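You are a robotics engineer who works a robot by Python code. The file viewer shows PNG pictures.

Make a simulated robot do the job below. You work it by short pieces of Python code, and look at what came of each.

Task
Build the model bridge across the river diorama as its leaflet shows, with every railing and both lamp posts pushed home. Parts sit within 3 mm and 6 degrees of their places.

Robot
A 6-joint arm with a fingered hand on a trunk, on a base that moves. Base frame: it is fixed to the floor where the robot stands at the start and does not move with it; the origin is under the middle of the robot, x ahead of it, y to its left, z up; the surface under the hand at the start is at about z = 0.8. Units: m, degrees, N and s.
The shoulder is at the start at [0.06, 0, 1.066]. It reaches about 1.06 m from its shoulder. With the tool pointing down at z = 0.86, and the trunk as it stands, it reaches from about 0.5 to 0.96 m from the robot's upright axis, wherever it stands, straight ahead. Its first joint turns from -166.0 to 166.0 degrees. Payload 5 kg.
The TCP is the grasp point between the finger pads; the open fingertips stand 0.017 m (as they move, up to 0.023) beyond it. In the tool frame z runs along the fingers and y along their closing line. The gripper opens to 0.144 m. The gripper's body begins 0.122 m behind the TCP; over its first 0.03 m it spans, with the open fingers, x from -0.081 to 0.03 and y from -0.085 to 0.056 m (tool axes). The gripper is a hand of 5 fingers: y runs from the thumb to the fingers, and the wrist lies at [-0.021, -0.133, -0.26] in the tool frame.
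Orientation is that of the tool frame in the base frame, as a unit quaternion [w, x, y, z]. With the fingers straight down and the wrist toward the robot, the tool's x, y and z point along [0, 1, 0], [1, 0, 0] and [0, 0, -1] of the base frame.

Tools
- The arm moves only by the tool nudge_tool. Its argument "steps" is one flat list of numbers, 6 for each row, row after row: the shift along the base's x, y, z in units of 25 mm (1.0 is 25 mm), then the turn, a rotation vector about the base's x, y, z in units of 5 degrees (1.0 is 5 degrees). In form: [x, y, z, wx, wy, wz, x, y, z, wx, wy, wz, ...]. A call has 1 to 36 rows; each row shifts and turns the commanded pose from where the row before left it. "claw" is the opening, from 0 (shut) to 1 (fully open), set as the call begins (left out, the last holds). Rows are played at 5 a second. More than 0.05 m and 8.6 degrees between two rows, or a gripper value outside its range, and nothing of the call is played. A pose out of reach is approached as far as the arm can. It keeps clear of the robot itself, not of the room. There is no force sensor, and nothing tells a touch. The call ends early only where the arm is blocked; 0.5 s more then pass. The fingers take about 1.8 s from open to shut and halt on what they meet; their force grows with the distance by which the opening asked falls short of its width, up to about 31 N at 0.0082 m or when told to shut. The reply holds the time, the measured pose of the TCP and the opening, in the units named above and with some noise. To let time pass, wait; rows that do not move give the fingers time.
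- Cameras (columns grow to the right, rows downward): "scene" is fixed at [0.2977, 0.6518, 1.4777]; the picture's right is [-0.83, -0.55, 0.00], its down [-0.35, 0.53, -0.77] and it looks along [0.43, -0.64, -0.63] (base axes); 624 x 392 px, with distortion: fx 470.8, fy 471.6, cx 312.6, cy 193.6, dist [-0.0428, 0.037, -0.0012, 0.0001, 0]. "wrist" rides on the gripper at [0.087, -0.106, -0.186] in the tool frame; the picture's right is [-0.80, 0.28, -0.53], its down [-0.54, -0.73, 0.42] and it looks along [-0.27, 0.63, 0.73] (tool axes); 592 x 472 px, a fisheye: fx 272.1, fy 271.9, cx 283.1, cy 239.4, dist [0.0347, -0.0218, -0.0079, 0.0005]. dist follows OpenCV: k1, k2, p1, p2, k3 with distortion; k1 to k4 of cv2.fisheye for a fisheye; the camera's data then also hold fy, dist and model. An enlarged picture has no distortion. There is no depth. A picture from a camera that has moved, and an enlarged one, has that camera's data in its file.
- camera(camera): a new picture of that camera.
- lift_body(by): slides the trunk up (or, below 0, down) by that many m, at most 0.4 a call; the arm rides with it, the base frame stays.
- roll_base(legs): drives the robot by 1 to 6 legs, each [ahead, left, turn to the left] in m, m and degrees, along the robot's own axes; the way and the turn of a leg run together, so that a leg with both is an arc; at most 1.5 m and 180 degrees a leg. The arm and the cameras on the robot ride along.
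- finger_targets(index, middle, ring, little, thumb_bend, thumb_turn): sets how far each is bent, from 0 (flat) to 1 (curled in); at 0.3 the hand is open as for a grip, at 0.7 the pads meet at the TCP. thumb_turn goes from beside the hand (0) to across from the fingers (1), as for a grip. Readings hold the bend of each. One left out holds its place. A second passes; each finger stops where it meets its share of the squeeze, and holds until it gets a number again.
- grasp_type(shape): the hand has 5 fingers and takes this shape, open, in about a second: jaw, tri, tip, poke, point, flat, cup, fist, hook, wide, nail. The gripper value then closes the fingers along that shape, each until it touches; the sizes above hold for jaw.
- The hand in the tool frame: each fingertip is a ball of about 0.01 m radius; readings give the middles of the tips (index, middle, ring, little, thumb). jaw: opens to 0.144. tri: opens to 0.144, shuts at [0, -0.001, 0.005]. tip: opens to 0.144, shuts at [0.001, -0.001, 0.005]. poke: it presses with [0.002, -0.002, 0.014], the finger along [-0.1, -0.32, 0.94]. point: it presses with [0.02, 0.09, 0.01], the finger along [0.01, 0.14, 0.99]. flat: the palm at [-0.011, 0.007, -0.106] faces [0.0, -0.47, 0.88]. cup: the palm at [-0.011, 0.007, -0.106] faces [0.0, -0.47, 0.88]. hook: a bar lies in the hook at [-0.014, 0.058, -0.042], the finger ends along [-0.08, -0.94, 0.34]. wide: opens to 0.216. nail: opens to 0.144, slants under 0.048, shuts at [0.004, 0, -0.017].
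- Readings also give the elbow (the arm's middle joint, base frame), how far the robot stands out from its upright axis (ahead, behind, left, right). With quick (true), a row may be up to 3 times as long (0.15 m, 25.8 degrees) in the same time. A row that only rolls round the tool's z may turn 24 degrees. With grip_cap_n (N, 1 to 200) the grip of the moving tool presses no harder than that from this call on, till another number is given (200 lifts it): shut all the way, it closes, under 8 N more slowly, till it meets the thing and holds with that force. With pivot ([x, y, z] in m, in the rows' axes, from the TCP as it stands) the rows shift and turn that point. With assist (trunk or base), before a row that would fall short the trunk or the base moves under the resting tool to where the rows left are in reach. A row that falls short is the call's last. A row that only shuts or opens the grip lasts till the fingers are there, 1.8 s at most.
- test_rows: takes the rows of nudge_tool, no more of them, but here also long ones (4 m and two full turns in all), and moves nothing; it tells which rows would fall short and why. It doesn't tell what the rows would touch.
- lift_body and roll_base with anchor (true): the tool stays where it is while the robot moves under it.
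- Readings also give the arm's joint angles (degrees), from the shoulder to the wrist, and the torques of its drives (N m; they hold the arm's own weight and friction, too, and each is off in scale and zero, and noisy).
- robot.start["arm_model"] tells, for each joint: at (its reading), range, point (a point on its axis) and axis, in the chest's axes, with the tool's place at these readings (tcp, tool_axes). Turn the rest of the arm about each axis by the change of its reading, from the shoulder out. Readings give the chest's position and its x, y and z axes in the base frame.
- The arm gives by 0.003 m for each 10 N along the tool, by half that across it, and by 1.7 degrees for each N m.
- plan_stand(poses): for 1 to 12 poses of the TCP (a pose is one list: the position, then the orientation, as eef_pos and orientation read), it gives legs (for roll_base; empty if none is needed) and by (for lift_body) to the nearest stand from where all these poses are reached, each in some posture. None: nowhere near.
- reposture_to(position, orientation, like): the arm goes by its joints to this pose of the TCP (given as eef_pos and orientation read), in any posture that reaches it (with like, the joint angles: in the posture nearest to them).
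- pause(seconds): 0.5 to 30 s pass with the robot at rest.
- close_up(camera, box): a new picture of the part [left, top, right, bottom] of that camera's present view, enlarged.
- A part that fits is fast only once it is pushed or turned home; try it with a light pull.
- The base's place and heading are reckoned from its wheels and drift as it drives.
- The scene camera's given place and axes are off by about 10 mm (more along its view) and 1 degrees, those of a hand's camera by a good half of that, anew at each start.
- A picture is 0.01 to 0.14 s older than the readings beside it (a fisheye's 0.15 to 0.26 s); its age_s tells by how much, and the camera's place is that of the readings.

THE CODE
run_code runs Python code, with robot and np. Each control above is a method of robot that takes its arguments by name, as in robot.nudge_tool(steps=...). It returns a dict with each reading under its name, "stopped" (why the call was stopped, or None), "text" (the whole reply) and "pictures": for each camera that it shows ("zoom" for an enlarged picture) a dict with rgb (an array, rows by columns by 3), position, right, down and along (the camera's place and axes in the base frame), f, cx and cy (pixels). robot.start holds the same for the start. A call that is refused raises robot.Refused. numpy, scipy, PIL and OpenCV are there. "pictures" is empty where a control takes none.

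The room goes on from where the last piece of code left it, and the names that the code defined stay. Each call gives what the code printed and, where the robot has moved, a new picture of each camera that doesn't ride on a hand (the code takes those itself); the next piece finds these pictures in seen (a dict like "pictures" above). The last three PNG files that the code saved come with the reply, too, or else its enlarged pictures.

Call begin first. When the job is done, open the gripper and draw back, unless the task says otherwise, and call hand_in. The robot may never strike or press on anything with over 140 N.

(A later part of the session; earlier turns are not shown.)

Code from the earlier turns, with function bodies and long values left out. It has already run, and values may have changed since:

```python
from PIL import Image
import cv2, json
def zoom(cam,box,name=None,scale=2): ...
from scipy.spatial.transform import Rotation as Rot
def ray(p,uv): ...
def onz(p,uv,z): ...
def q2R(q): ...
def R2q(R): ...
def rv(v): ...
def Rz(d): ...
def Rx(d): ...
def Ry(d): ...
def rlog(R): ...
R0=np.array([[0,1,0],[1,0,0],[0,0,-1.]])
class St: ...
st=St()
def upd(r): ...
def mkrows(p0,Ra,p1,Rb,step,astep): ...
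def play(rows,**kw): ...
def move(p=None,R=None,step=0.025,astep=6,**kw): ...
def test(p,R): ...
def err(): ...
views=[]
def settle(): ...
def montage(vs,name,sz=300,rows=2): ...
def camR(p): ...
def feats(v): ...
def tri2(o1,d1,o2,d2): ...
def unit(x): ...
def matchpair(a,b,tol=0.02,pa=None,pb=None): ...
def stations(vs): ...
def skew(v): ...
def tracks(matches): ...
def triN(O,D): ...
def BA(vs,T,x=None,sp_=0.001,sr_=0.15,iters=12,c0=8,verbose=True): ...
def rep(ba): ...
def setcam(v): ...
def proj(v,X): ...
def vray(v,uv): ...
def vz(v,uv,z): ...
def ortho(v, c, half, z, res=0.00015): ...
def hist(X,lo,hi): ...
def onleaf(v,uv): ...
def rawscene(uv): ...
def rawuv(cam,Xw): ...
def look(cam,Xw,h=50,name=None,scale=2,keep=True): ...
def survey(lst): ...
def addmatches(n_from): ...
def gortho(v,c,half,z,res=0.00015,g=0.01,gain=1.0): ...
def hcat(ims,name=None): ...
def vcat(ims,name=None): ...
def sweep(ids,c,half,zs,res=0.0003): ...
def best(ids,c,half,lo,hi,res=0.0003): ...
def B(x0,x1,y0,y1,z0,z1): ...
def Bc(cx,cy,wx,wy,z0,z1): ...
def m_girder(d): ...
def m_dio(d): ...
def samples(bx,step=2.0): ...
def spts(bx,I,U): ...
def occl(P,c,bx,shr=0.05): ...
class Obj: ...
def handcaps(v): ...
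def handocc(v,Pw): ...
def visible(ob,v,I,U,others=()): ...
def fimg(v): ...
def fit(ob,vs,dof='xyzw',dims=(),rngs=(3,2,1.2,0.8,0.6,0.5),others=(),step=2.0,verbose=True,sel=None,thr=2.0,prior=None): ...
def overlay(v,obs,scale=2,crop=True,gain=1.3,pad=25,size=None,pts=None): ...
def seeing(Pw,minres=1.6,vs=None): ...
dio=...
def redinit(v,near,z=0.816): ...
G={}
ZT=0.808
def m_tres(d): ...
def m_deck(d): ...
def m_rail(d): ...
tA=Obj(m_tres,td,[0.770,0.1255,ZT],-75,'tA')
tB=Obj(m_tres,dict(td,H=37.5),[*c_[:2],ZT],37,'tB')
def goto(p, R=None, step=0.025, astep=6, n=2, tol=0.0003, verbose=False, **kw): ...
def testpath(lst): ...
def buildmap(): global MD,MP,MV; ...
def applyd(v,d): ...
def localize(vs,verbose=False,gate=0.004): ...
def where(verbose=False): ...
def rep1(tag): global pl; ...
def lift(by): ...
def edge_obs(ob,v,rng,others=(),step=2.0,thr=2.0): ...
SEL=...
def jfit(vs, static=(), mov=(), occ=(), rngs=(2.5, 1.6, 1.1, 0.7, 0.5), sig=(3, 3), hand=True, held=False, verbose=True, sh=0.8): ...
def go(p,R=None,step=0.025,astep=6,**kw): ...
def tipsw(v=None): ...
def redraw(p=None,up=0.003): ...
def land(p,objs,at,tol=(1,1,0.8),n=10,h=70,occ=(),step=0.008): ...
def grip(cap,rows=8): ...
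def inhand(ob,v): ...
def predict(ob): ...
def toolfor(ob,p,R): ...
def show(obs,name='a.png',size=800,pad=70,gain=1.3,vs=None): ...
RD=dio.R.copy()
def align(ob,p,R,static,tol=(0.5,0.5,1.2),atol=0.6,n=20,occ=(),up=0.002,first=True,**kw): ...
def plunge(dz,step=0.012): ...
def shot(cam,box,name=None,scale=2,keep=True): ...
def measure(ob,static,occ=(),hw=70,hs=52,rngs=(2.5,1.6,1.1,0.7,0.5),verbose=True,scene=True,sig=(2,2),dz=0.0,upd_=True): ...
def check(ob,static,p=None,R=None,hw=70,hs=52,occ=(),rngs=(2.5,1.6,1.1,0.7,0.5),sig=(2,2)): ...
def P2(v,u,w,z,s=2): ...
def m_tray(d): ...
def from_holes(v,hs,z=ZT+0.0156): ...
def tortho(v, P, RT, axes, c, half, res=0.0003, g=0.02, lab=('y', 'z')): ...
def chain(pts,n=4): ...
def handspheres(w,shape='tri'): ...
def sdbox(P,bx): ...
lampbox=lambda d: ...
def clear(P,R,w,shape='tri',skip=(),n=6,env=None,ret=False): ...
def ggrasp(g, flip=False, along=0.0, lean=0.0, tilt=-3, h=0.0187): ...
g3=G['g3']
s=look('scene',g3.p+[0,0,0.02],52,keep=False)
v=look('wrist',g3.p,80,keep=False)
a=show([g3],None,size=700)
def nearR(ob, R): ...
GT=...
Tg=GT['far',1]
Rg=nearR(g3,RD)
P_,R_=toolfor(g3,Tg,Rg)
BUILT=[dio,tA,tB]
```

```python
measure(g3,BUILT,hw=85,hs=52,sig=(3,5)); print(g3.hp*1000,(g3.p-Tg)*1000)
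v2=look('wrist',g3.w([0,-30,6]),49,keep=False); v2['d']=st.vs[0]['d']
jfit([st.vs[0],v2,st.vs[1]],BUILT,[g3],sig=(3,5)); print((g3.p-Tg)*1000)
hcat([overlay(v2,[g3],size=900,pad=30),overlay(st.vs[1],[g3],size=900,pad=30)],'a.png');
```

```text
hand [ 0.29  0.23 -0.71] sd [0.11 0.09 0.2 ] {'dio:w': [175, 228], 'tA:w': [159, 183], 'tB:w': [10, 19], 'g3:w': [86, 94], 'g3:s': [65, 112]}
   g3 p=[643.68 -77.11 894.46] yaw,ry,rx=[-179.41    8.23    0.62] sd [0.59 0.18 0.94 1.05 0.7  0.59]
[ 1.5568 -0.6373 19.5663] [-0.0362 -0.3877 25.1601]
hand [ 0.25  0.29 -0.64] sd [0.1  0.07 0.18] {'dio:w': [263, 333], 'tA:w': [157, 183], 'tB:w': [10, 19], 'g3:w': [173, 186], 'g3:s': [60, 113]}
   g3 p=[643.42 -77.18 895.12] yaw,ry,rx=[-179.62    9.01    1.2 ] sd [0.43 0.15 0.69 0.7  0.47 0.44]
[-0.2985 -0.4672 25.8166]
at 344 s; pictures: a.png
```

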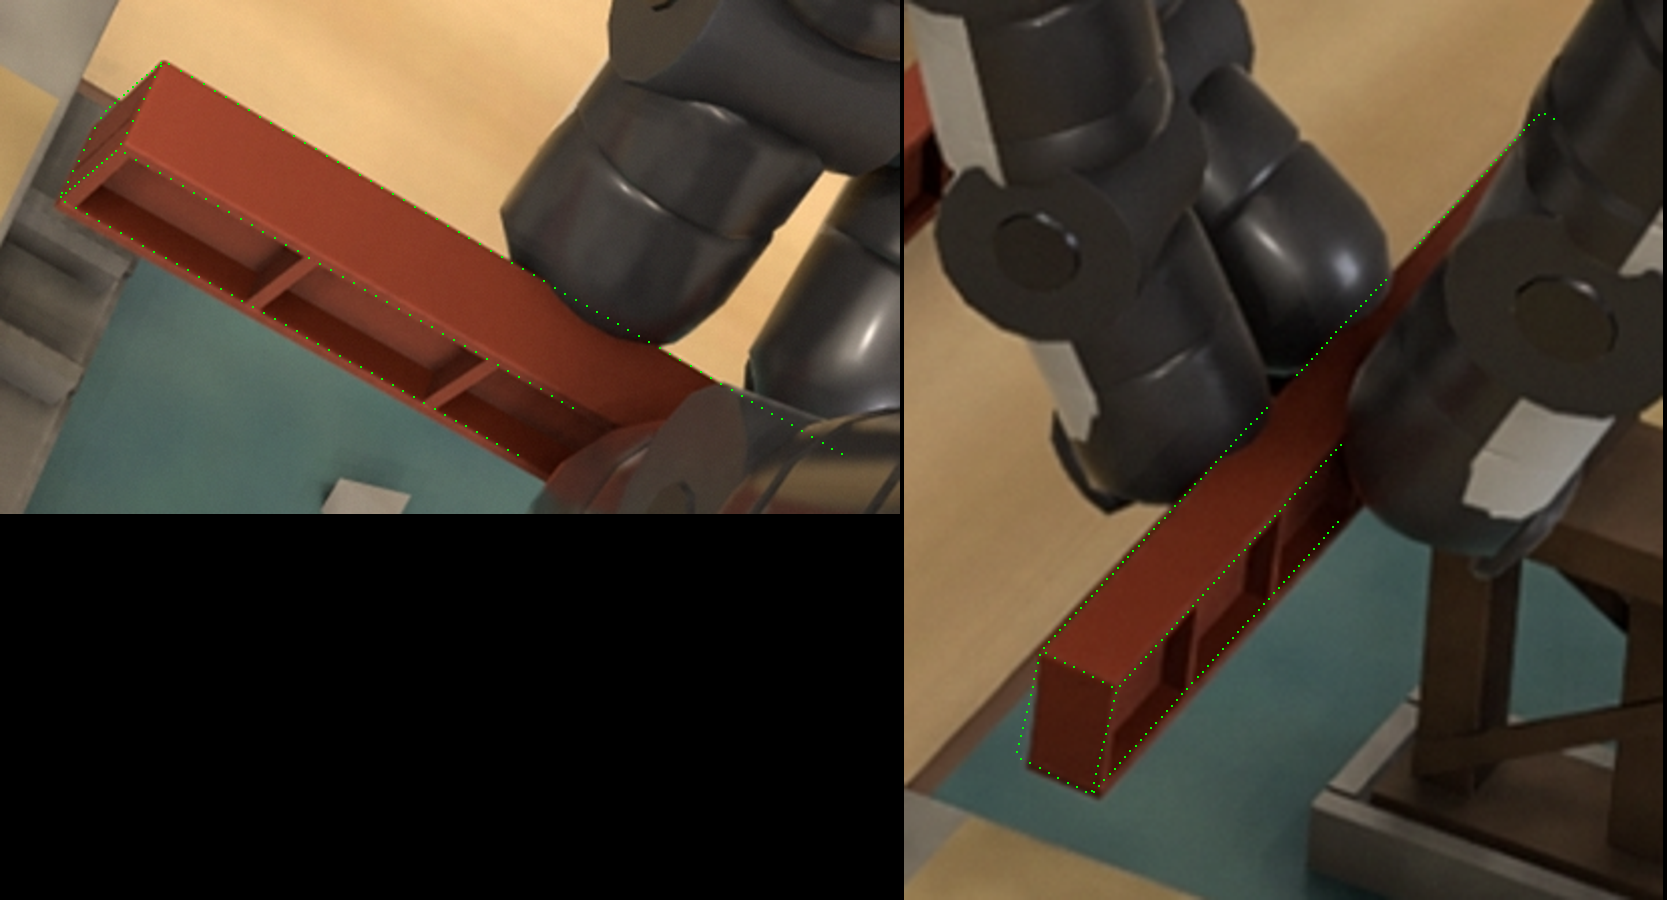

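```python
def m_girder(d):
    w,L,h,f,s=d['w'],d['L'],d['h'],d['f'],d['s']
    o=[Bc(0,0,w,L,0,f),Bc(0,0,w,L,h-f,h),Bc(0,0,d['web'],L,f,h-f)]
    for y in np.linspace(-(L-s)/2,(L-s)/2,7): o.append(Bc(0,y,w,s,f,h-f))
    return o
for g in G.values(): g.fn=m_girder; g.d.update(f=1.3,s=1.3,web=3)
gt=G['g3'].copy(); gt.p=np.array([0.76048,0.06919,ZT]); gt.R=Rz(82.83)
fit(gt,[views[i] for i in (4,14,22,26,36,38,52,54)],'xyzw',['w','L','h','f','s'],rngs=(1,0.8,0.6,0.5,0.4),step=1.5)
g2=G['g2']; fit(g2,[views[i] for i in (18,25,48,49,12,6,8)],'xyzw',['w','L','h','f','s'],rngs=(1,0.8,0.6,0.5,0.4),step=1.5)
for g in G.values(): g.d.update(w=gt.d['w'],h=gt.d['h'],f=gt.d['f'],s=gt.d['s'])
vs=[st.vs[0],v2,st.vs[1]]
for r_ in (0,3):
    g3.p=Tg+[0,-0.0004,0.0248]; g3.R=Rg@Ry(r_)
    jfit(vs,BUILT,[g3],sig=(3,5),rngs=(1.6,1.1,0.7,0.5,0.4)); print((g3.p-Tg)*1000)
hcat([overlay(v2,[g3],size=900,pad=30),overlay(st.vs[1],[g3],size=900,pad=30)],'a.png');
```

```text
g3 p=[760.45  69.2  808.24] yaw,ry,rx=[82.82  0.    0.  ] {'w': 7.94, 'L': 100.02, 'h': 13.39, 'f': -0.01, 's': 1.22} med 0.09 [3597 4135] sd [0.03 0.01 0.05 0.02]
g2 p=[ 749.13 -346.37  808.23] yaw,ry,rx=[-0.38  0.    0.  ] {'w': 8.13, 'L': 121.31, 'h': 12.93, 'f': -0.02, 's': 1.36} med 0.06 [3555 3869] sd [0.03 0.03 0.07 0.02]
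hand [ 0.23  0.29 -0.61] sd [0.1  0.07 0.17] {'dio:w': [266, 333], 'tA:w': [158, 183], 'tB:w': [10, 19], 'g3:w': [370, 414], 'g3:s': [137, 246]}
   g3 p=[643.42 -77.39 894.94] yaw,ry,rx=[-179.93    8.38    1.66] sd [0.2  0.11 0.33 0.4  0.36 0.21]
[-0.2971 -0.6689 25.6444]
hand [ 0.25  0.29 -0.63] sd [0.1  0.07 0.17] {'dio:w': [262, 333], 'tA:w': [158, 183], 'tB:w': [10, 19], 'g3:w': [386, 414], 'g3:s': [138, 246]}
   g3 p=[643.39 -77.32 895.05] yaw,ry,rx=[-179.85    8.69    1.59] sd [0.2  0.11 0.35 0.39 0.35 0.23]
[-0.3226 -0.5979 25.7511]
at 344 s; pictures: a.png
```

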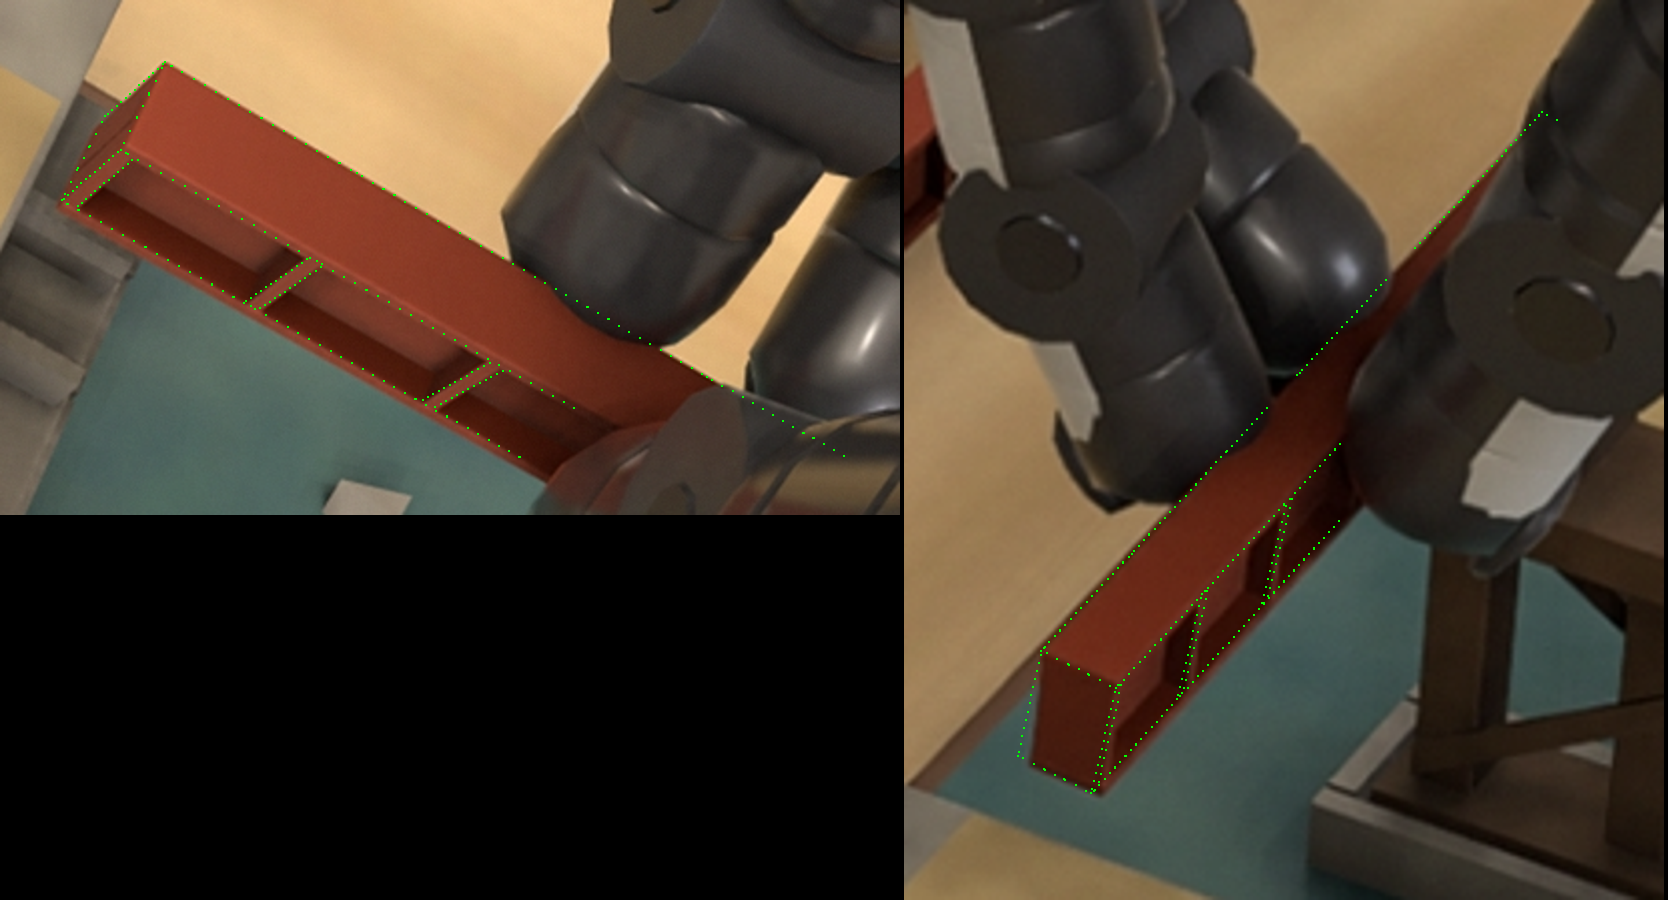

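```python
for g in G.values(): g.d.update(w=8,h=13.3,f=1.1,s=1.3)
G['g2'].d['L']=G['g5'].d['L']=121.1
def redimg(v):
    if 'ri' not in v:
        a=cv2.GaussianBlur(v['rgb'].astype(np.float32),(0,0),0.6); v['ri']=(40*np.tanh(2.2*np.log((a[...,0]+6)/(a[...,1]+6)/1.55)))[...,None].astype(np.float32)
    return v['ri']
def edge_obs(ob,v,rng,others=(),step=2.0,thr=2.0):
    bx=ob.bx(); key=(bx.tobytes(),step)
    if getattr(ob,'_k',None)!=key:
        I,U,AX=samples(bx,step); sel=SEL.get(ob.fn.__name__)
        if sel: k=sel(spts(bx,I,U),I,AX,ob); I,U,AX=I[k],U[k],AX[k]
        ob._k=key; ob._s=(I,U,AX)
    I,U,AX=ob._s
    ok=visible(ob,v,I,U,others)
    if ok.sum()<2: return None
    i,u,ax=I[ok],U[ok],AX[ok]; P=spts(bx,i,u); Pw=ob.w(P); uv=proj(v,Pw); tg=proj(v,ob.w(P+np.eye(3)[ax]))-uv
    sc=v['f']/((Pw.mean(0)-v['o'])@v['R'][:,2])/1000
    good=np.linalg.norm(tg,axis=1)>0.25*sc; tg=unit(tg); n=np.c_[-tg[:,1],tg[:,0]]
    sil=np.zeros(len(P),bool)
    if ob.fn is m_girder:
        lo,hi=bx[:,:3].min(0),bx[:,3:].max(0); c=(v['o']-ob.p)@ob.R*1000
        onlo,onhi=abs(P-lo)<1e-6,abs(P-hi)<1e-6; nf=(onlo|onhi).sum(1); front=((onlo&(c<lo))|(onhi&(c>hi))).sum(1)
        sil=(nf==2)&(front==1); cc=proj(v,ob.w((lo+hi)/2)); n[sil]*=np.sign(((uv-cc)*n).sum(1))[sil][:,None]
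        good&=sil|((rng<1.2)&(abs(P[:,0])>3.9)&(nf==1))
    R_=max(rng*sc,1.5); s=np.arange(-np.ceil(R_)-1,np.ceil(R_)+1.01,0.5)
    def profile(img):
        prof=0
        for a in (-0.5*sc,0,0.5*sc):
            Q=(uv[:,None]+n[:,None]*s[None,:,None]+tg[:,None]*a).astype(np.float32)
            prof=prof+cv2.remap(img,Q[...,0],Q[...,1],cv2.INTER_LINEAR,borderMode=cv2.BORDER_REPLICATE)/3
        return prof
    prof=profile(fimg(v)); g=np.linalg.norm(prof[:,2:]-prof[:,:-2],axis=2)
    if sil.any():
        pr=profile(redimg(v)); gr=np.maximum(pr[:,:-2]-pr[:,2:],0); gr*=(gr>3); g[sil]=gr[sil]
    s=s[1:-1]
    pk=np.zeros_like(g); pk[:,1:-1]=(g[:,1:-1]>=g[:,:-2])&(g[:,1:-1]>g[:,2:])
    sco=np.minimum(g,25)**0.7*pk*np.exp(-0.5*(s/(0.6*R_))**2); j=np.clip(sco.argmax(1),1,len(s)-2); r_=np.arange(len(j))
    a,b,c_=g[r_,j-1],g[r_,j],g[r_,j+1]; off=s[j]+0.5*np.clip(0.5*(a-c_)/(a-2*b+c_-1e-9),-1,1)
    N=int(good.sum()); good&=(b>thr)&(sco.max(1)>0)
    if good.sum()==0: return None
    return dict(ob=ob,v=v,P=P[good],t=(uv+n*off[:,None])[good],n=n[good],sc=sc,w=np.minimum(b[good]/10,1)**0.5,N=N)
for r_ in (0,-5):
    g3.p=Tg+[0,-0.0004,0.0248]; g3.R=Rg@Ry(r_)
    jfit(vs,BUILT,[g3],sig=(3,5),rngs=(2.5,1.6,1.3,0.7,0.5,0.4)); print((g3.p-Tg)*1000)
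hcat([overlay(v2,[g3],size=900,pad=30),overlay(st.vs[1],[g3],size=900,pad=30)],'a.png');
```

```text
hand [ 0.23  0.3  -0.58] sd [0.1  0.07 0.17] {'dio:w': [267, 333], 'tA:w': [159, 183], 'tB:w': [10, 19], 'g3:w': [225, 254], 'g3:s': [102, 145]}
   g3 p=[642.84 -77.   894.46] yaw,ry,rx=[-179.49    3.79    0.64] sd [0.29 0.13 0.49 0.67 0.47 0.38]
[-0.8765 -0.2844 25.1627]
hand [ 0.22  0.3  -0.56] sd [0.1  0.07 0.17] {'dio:w': [269, 333], 'tA:w': [159, 183], 'tB:w': [10, 19], 'g3:w': [226, 254], 'g3:s': [101, 145]}
   g3 p=[642.85 -77.   894.43] yaw,ry,rx=[-179.47    3.71    0.6 ] sd [0.29 0.13 0.49 0.69 0.47 0.36]
[-0.8684 -0.2823 25.1289]
at 344 s; pictures: a.png
```

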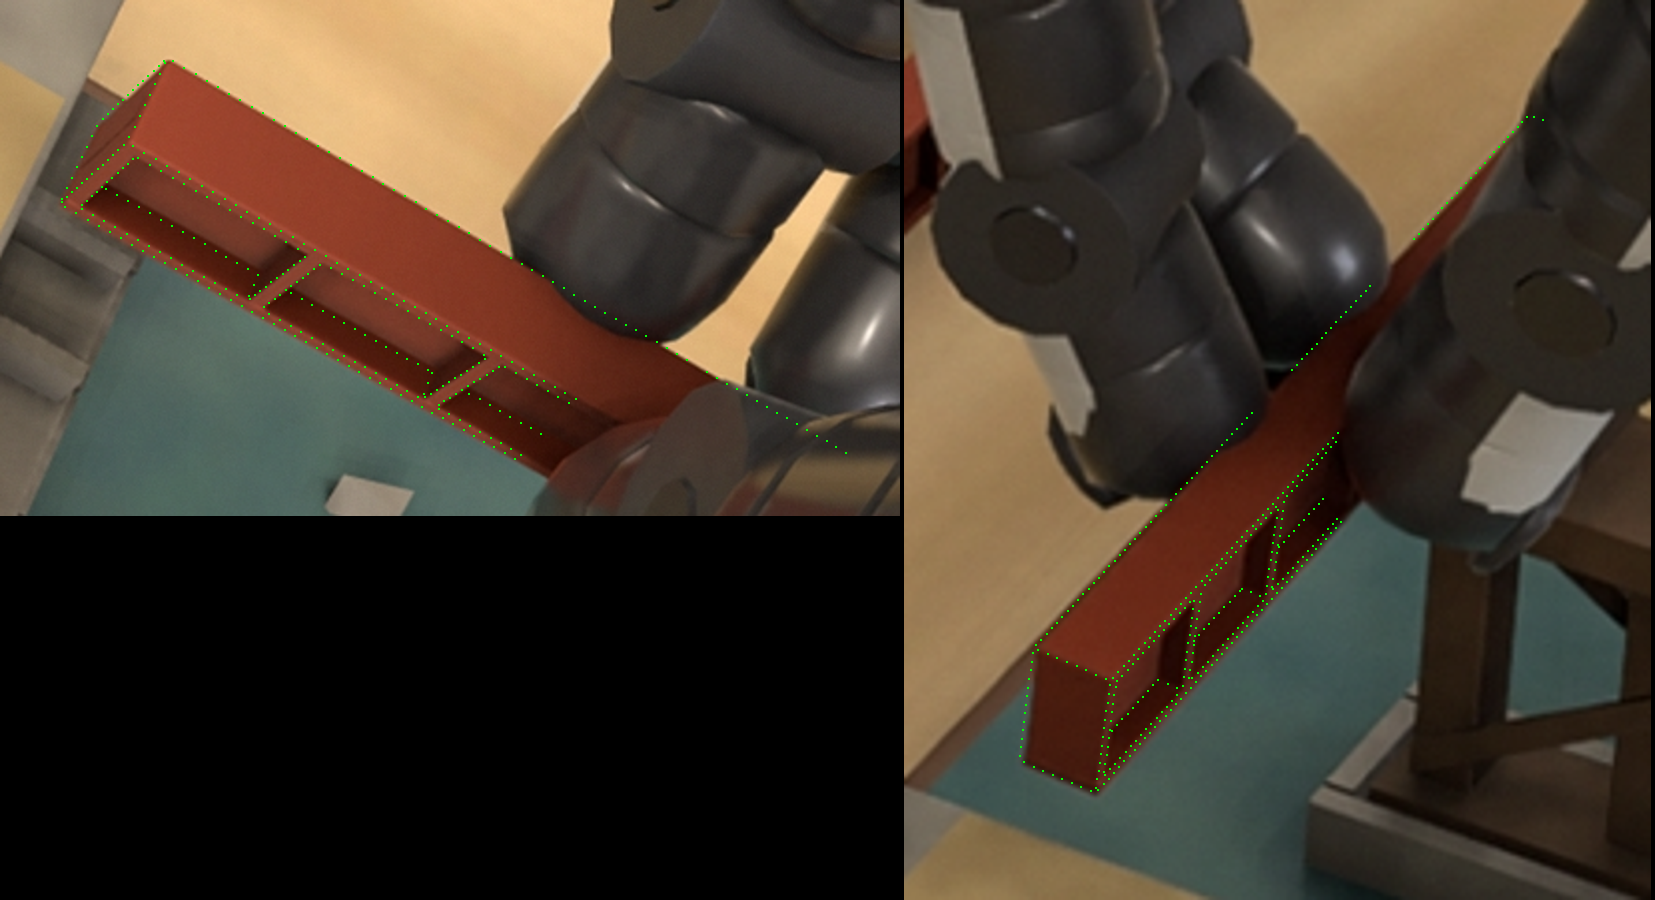

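```python
inhand(g3,vs[0])
GR=(2.0,1.5,1.25,0.7,0.5)
def seat_girder(g,Tg,Rg,static,hi=True,dy=0.0):
    kw=dict(hw=85,hs=52,rngs=GR,sig=(1,1))
    if hi:
        if not align(g,Tg+[0,dy,0.021],Rg,static,tol=(0.9,0.5,1.3),atol=(0.8,3,0.8),n=10,**kw): return False
    if not align(g,Tg+[0,dy,0.008],Rg,static,tol=(0.5,0.5,1.2),atol=(0.8,3,0.6),n=12,**kw): return False
    h=(g.p-Tg)[2]; plunge(h-0.0003,step=0.01); measure(g,static,**dict(kw,sig=(2,2))); print('seat',np.round((g.p-Tg)*1000,2),g.hp*1000,st.w); return True
ok=seat_girder(g3,Tg,Rg,BUILT); show([g3]+BUILT,size=900);
```

```text
0 err [-0.86 -0.32 -1.37] ang [-0.18  0.07  0.36] hp [ 1.7 -1.4 19.6] [[189, 226], [140, 168], [10, 10], [108, 121], [106, 135]]
1 err [-0.44  0.37 -0.87] ang [-0.14 -0.04  0.39] hp [ 1.7 -1.4 19.5] [[190, 227], [132, 158], [11, 11], [108, 120], [104, 139]]
0 err [ 0.35  0.17 -1.63] ang [-0.09  0.24 -0.36] hp [ 1.7 -1.4 19.4] [[183, 207], [93, 101], [97, 118], [84, 113]]
1 err [-0.3  -1.02  0.03] ang [-0.04  0.54  0.03] hp [ 0.4 -1.6 19.3] [[189, 214], [96, 108], [91, 126], [81, 112]]
2 err [-0.01 -0.76 -0.91] ang [-0.2   0.64  0.02] hp [-0.  -1.5 19.3] [[189, 222], [110, 129], [80, 115], [81, 115]]
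3 err [-0.36 -1.51 -0.9 ] ang [-0.39  0.66 -0.18] hp [-0.6 -1.4 19.5] [[194, 222], [108, 129], [82, 115], [76, 115]]
4 err [-0.38 -1.01  0.37] ang [-0.35  0.68 -0.38] hp [-0.5 -1.4 19.6] [[185, 216], [98, 108], [10, 10], [78, 119], [79, 112]]
5 err [ 0.17 -0.52  0.74] ang [-0.12  0.09 -0.14] hp [-0.3 -1.4 19.6] [[189, 225], [110, 129], [4, 4], [84, 112], [78, 115]]
6 err [-0.27 -0.79 -0.3 ] ang [-0.2   0.11 -0.19] hp [-0.4 -1.5 19.6] [[177, 210], [95, 106], [84, 124], [79, 117]]
7 err [-0.17 -0.6  -0.3 ] ang [-0.12  0.11 -0.18] hp [-0.3 -1.5 19.5] [[171, 208], [97, 105], [89, 122], [80, 118]]
8 err [-0.05  0.7  -0.09] ang [-0.29  0.25 -0.06] hp [ 0.7 -1.7 19.5] [[184, 212], [98, 112], [97, 112], [81, 123]]
9 err [-0.19  0.76  0.64] ang [-0.21  0.35 -0.12] hp [ 1.2 -1.6 19.6] [[187, 212], [99, 109], [99, 115], [85, 110]]
10 err [ 0.01 -1.38 -0.36] ang [-0.31  0.25 -0.15] hp [-0.1 -1.5 19.6] [[182, 217], [106, 125], [89, 117], [79, 110]]
11 err [-0.13 -0.43 -0.91] ang [-0.58  0.62  0.46] hp [-0.2 -1.3 19.6] [[187, 211], [93, 109], [66, 112], [53, 108]]
hand [ 0.16  0.09 -1.09] sd [0.1  0.09 0.2 ] {'dio:w': [177, 200], 'tA:w': [90, 97], 'g3:w': [100, 112], 'g3:s': [72, 109]}
   g3 p=[644.35 -76.66 873.55] yaw,ry,rx=[-177.51   -0.88    0.43] sd [0.32 0.22 0.59 0.99 0.64 0.55]
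seat [0.63 0.06 4.25] [-0.3623 -0.4949 17.842 ] 0.0025
at 363 s; pictures: scene, a.png
```

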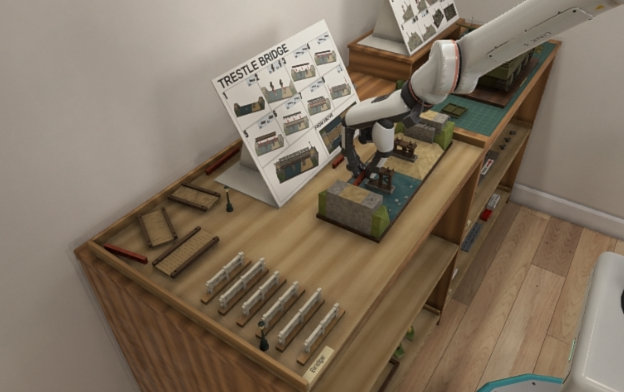

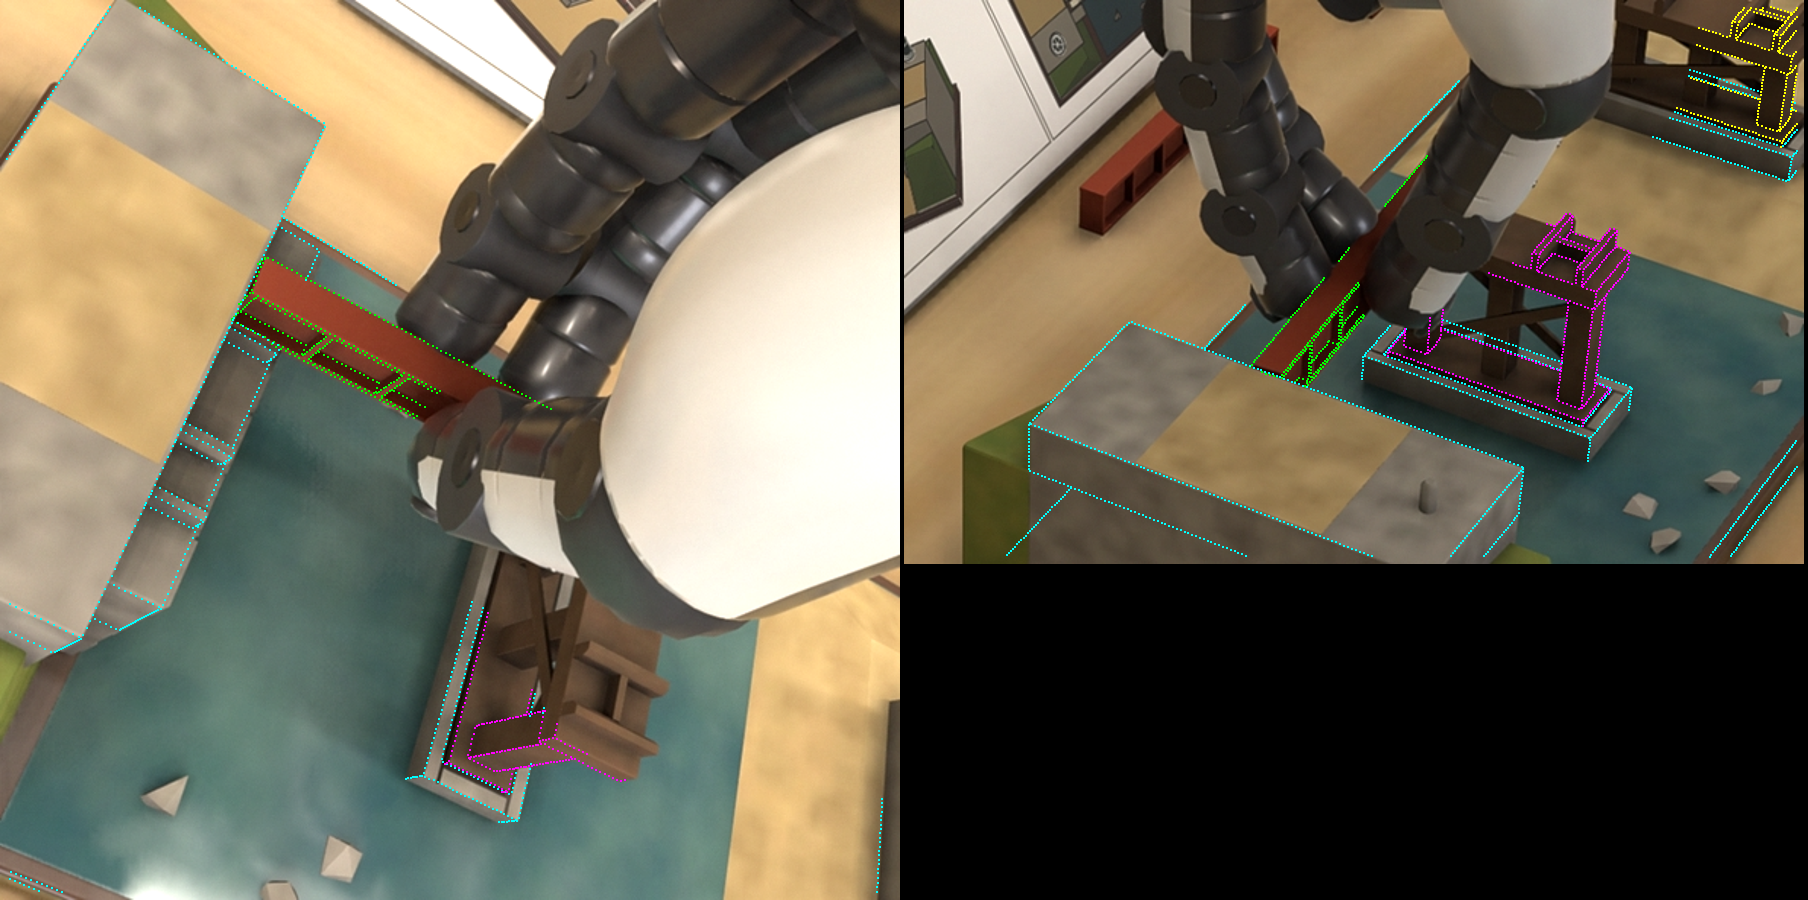

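```python
v=look('wrist',g3.w([0,-35,6]),49,keep=False); s=look('scene',g3.w([0,30,6]),52,keep=False)
a=hcat([Image.fromarray(v['rgb']).resize((800,800),Image.BICUBIC),Image.fromarray(s['rgb']).resize((1248,776),Image.BICUBIC)],'a.png')
go(st.tp+[0,-0.0005,0.008],step=0.004); go(st.tp+[0,0,0.02],step=0.006); settle()
measure(g3,BUILT,hw=85,hs=52,rngs=(3,2.0,1.5,1.25,0.7,0.5),sig=(2,3)); print(g3.hp*1000,(g3.p-Tg)*1000,st.w,st.tips[[0,1,4]]); show([g3],'b.png',size=900,pad=30);
```

```text
hand [0.39 0.55 0.54] sd [0.1  0.08 0.2 ] {'dio:w': [178, 222], 'tA:w': [162, 189], 'tB:w': [21, 26], 'g3:w': [117, 129], 'g3:s': [105, 147]}
   g3 p=[643.59 -78.   900.79] yaw,ry,rx=[-178.2    -0.83   -0.02] sd [0.31 0.16 0.55 0.75 0.62 0.43]
[ 0.6512 -1.1563 17.2947] [-0.1229 -1.2816 31.4854] 0.0037 [[ 0.0119  0.0106  0.0064]
 [-0.0128  0.012   0.0048]
 [-0.0015 -0.0144  0.004 ]]
at 366 s; pictures: scene, b.png
```

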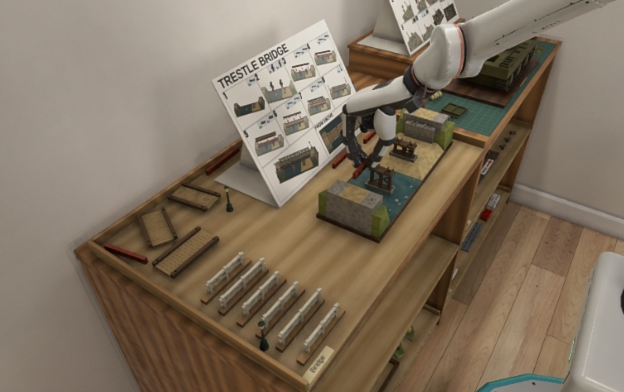

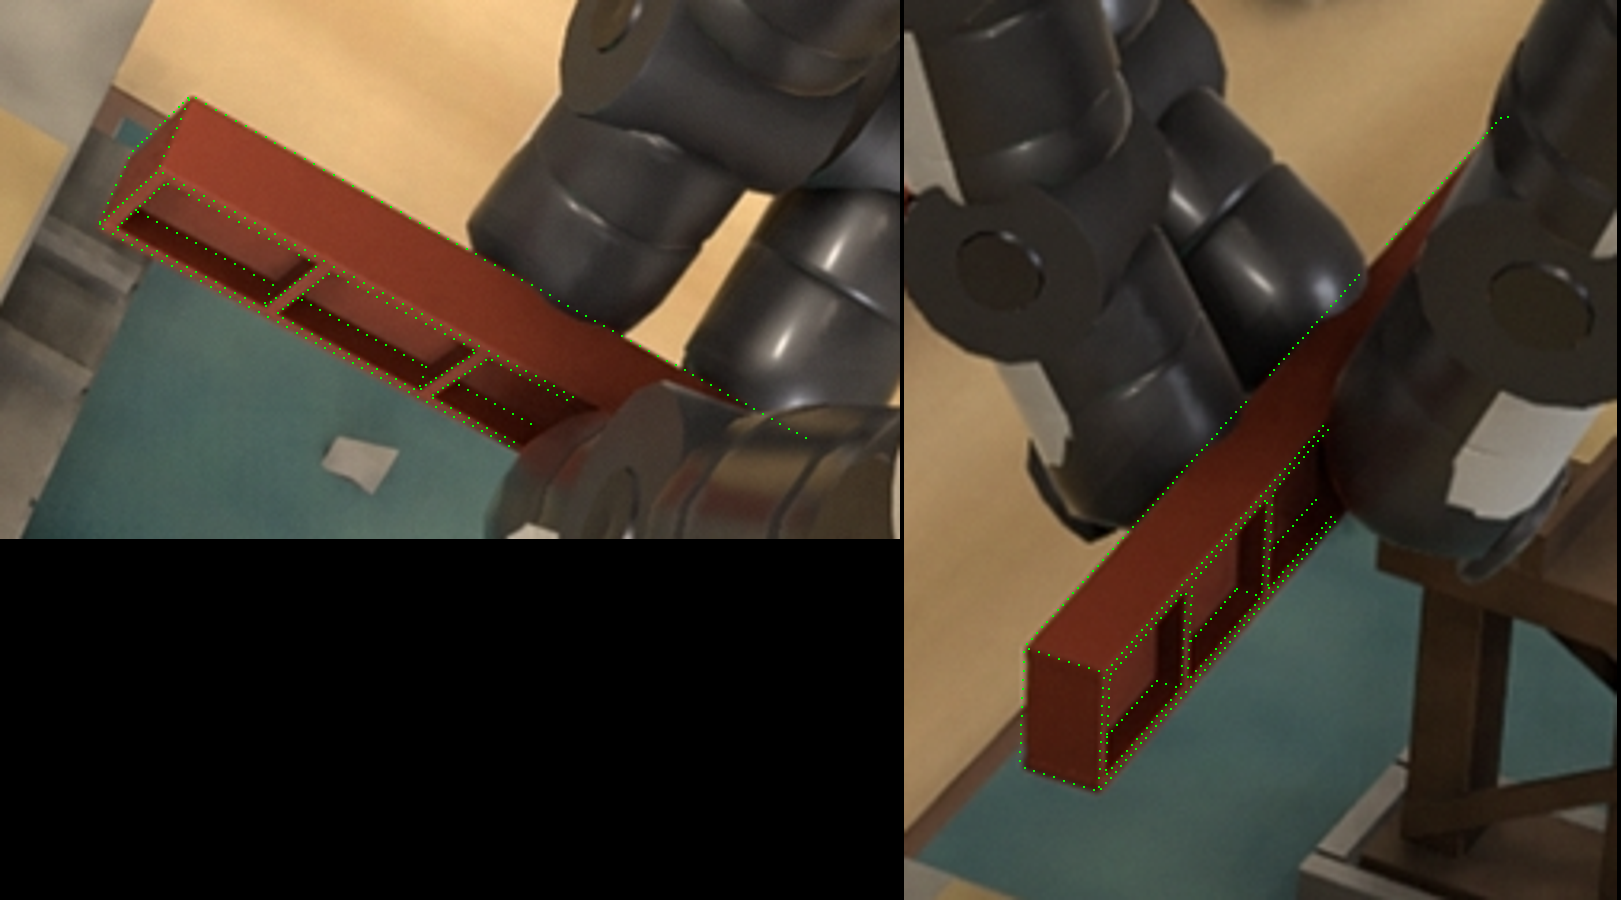

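View /workdir/runs/start0/a.png

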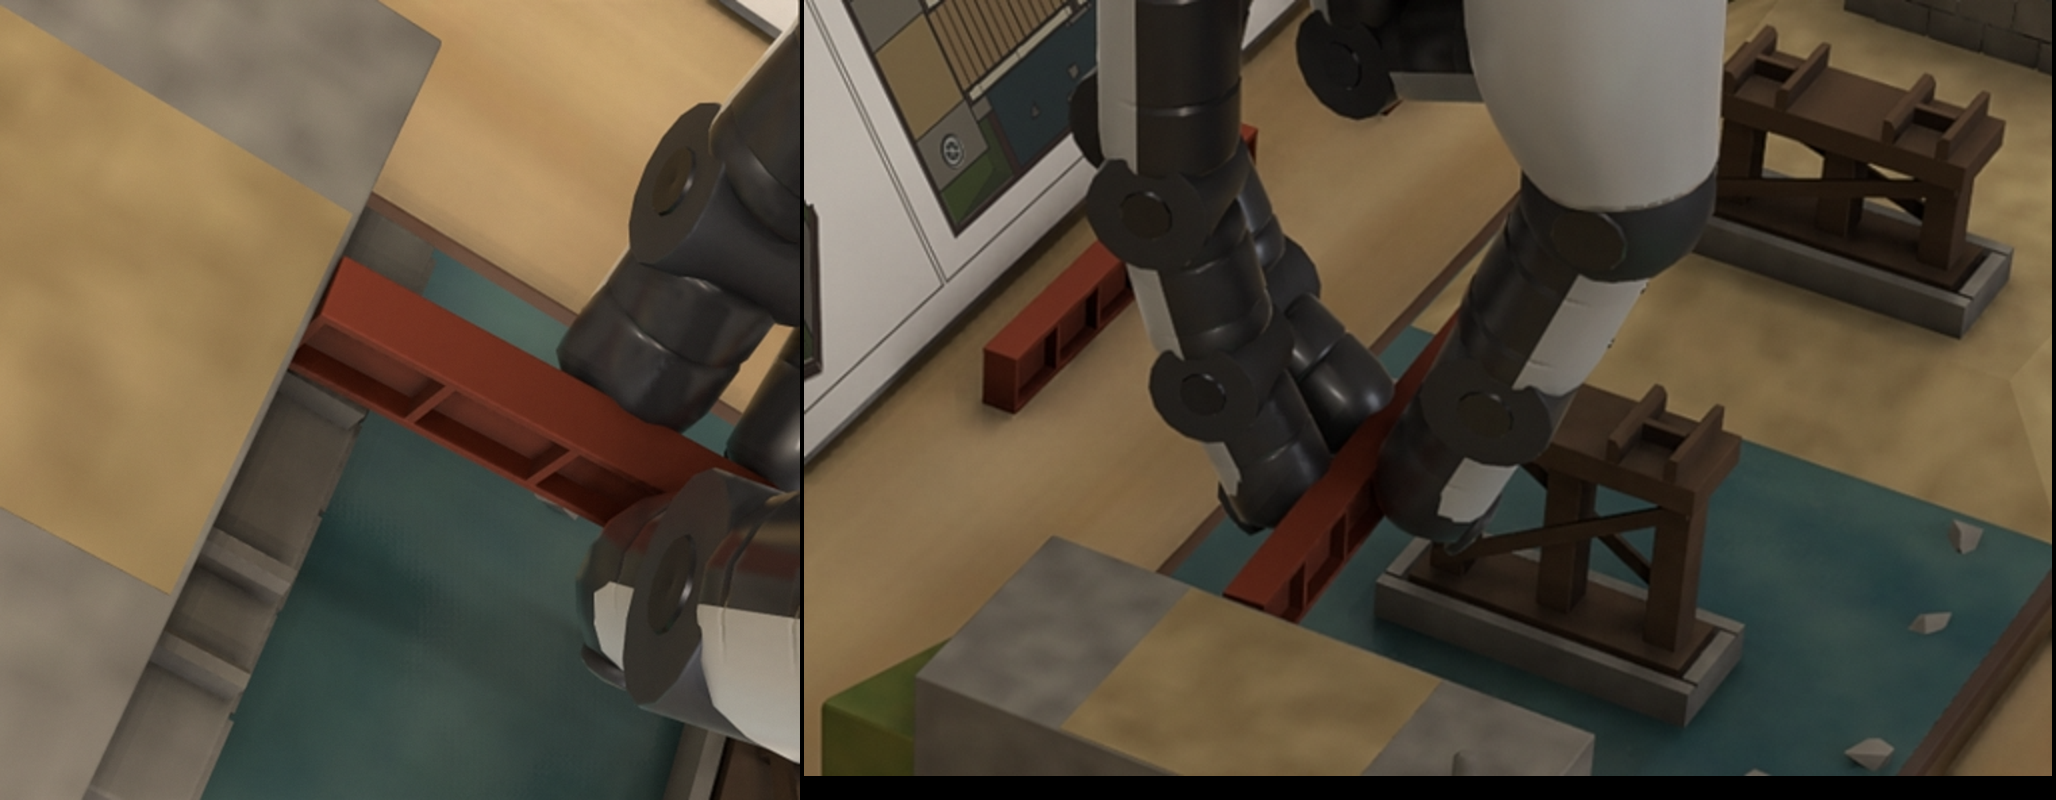

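```python
def calib(ob,static,P=(0.63,-0.10,0.955),yaw=80,rngs=(3,2.0,1.5,1.25,0.7,0.5),hw=85,hs=52,name='a.png',sig=(2,3),R=None,travel=True):
    if travel: go(P,Rz(yaw)@R0 if R is None else R,astep=5); settle()
    measure(ob,static,hw=hw,hs=hs,rngs=rngs,sig=sig); ob.hp0,ob.hR0=ob.hp.copy(),ob.hR.copy()
    print('hp',np.round(ob.hp*1000,2),'hR',np.round(Rot.from_matrix(R0@ob.hR).as_euler('ZYX',degrees=True),2),st.w)
    if name: show([ob],name,size=800,pad=40)
print('before',g3.hp*1000,np.round(Rot.from_matrix(R0@g3.hR).as_euler('ZYX',degrees=True),2))
go(st.tp+[0,0,0.035]); calib(g3,BUILT,P=(0.63,-0.10,0.945))
```

```text
before [ 0.6512 -1.1563 17.2947] [-176.8    -2.09    0.3 ]
hand [-0.41  0.9  -1.02] sd [0.13 0.1  0.21] {'dio:w': [166, 288], 'tA:w': [241, 393], 'g3:w': [117, 129], 'g3:s': [73, 117]}
   g3 p=[ 628.7  -100.06  927.62] yaw,ry,rx=[-97.4   -2.07   0.43] sd [0.12 0.18 0.29 0.65 0.38 0.27]
hp [ 1.09 -1.34 17.21] hR [-177.31   -1.78    0.24] 0.0025
at 371 s; pictures: scene, a.png
```

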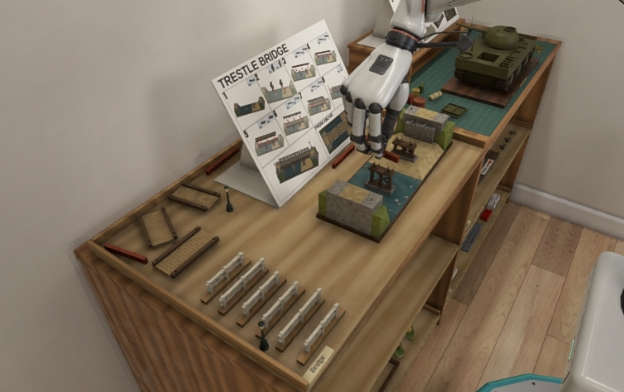

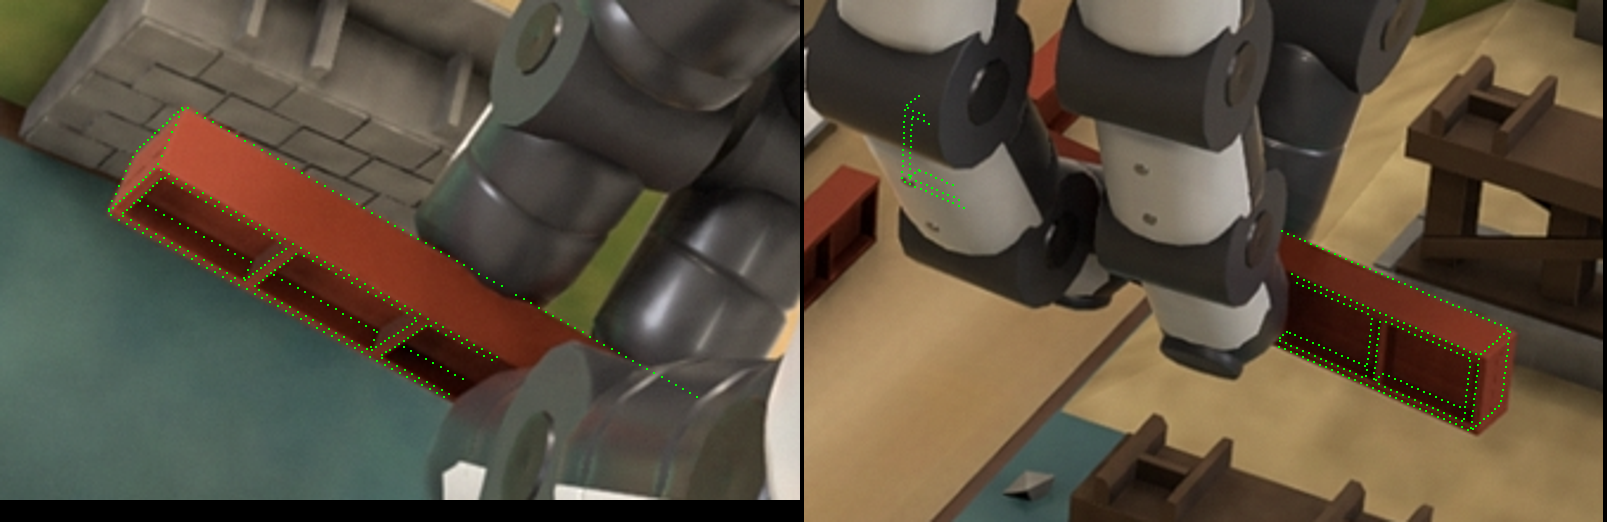

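```python
vs0=st.vs
sL=look('scene',dio.w([0,150,50]),75,keep=False); sR=look('scene',dio.w([0,-120,40]),75,keep=False)
for o in (dio,tA,tB):
    c=o.copy(); jfit([sL,sR],[],[c],occ=[q for q in BUILT if q is not o],sig=(2,2,0.1,0.05,0.05,2),rngs=(1.5,1,0.7,0.5)); print((c.p-o.p)*1000,np.degrees(rlog(c.R@o.R.T)))
overlay(vs0[0],BUILT+[g3],crop=False,scale=2.4).save('b.png')
```

```text
hand [0. 0. 0.] sd [0.8 0.8 0.8] {'dio:s': [966, 1194]}
   dio p=[ 627.33 -190.79  808.  ] yaw,ry,rx=[ 0.33  0.01 -0.  ] sd [0.06 0.14 0.09 0.02 0.04 0.02]
[-0.1144  0.0157  0.0042] [-0.0025  0.006   0.0098]
hand [0. 0. 0.] sd [0.8 0.8 0.8] {'tA:s': [631, 805]}
   tA p=[ 626.9  -129.    818.37] yaw,ry,rx=[ 0.52  0.03 -0.05] sd [0.07 0.15 0.1  0.05 0.05 0.22]
[ 0.0824 -0.2393  0.0004] [-0.0002 -0.0019 -0.0621]
hand [0. 0. 0.] sd [0.8 0.8 0.8] {'tB:s': [380, 510]}
   tB p=[ 628.21 -252.85  831.77] yaw,ry,rx=[-179.89   -0.17    0.29] sd [0.09 0.18 0.1  0.05 0.05 0.31]
[ 0.0797 -0.1441 -0.0003] [ 0.0004 -0.0023 -0.1568]
at 371 s; pictures: b.png
```

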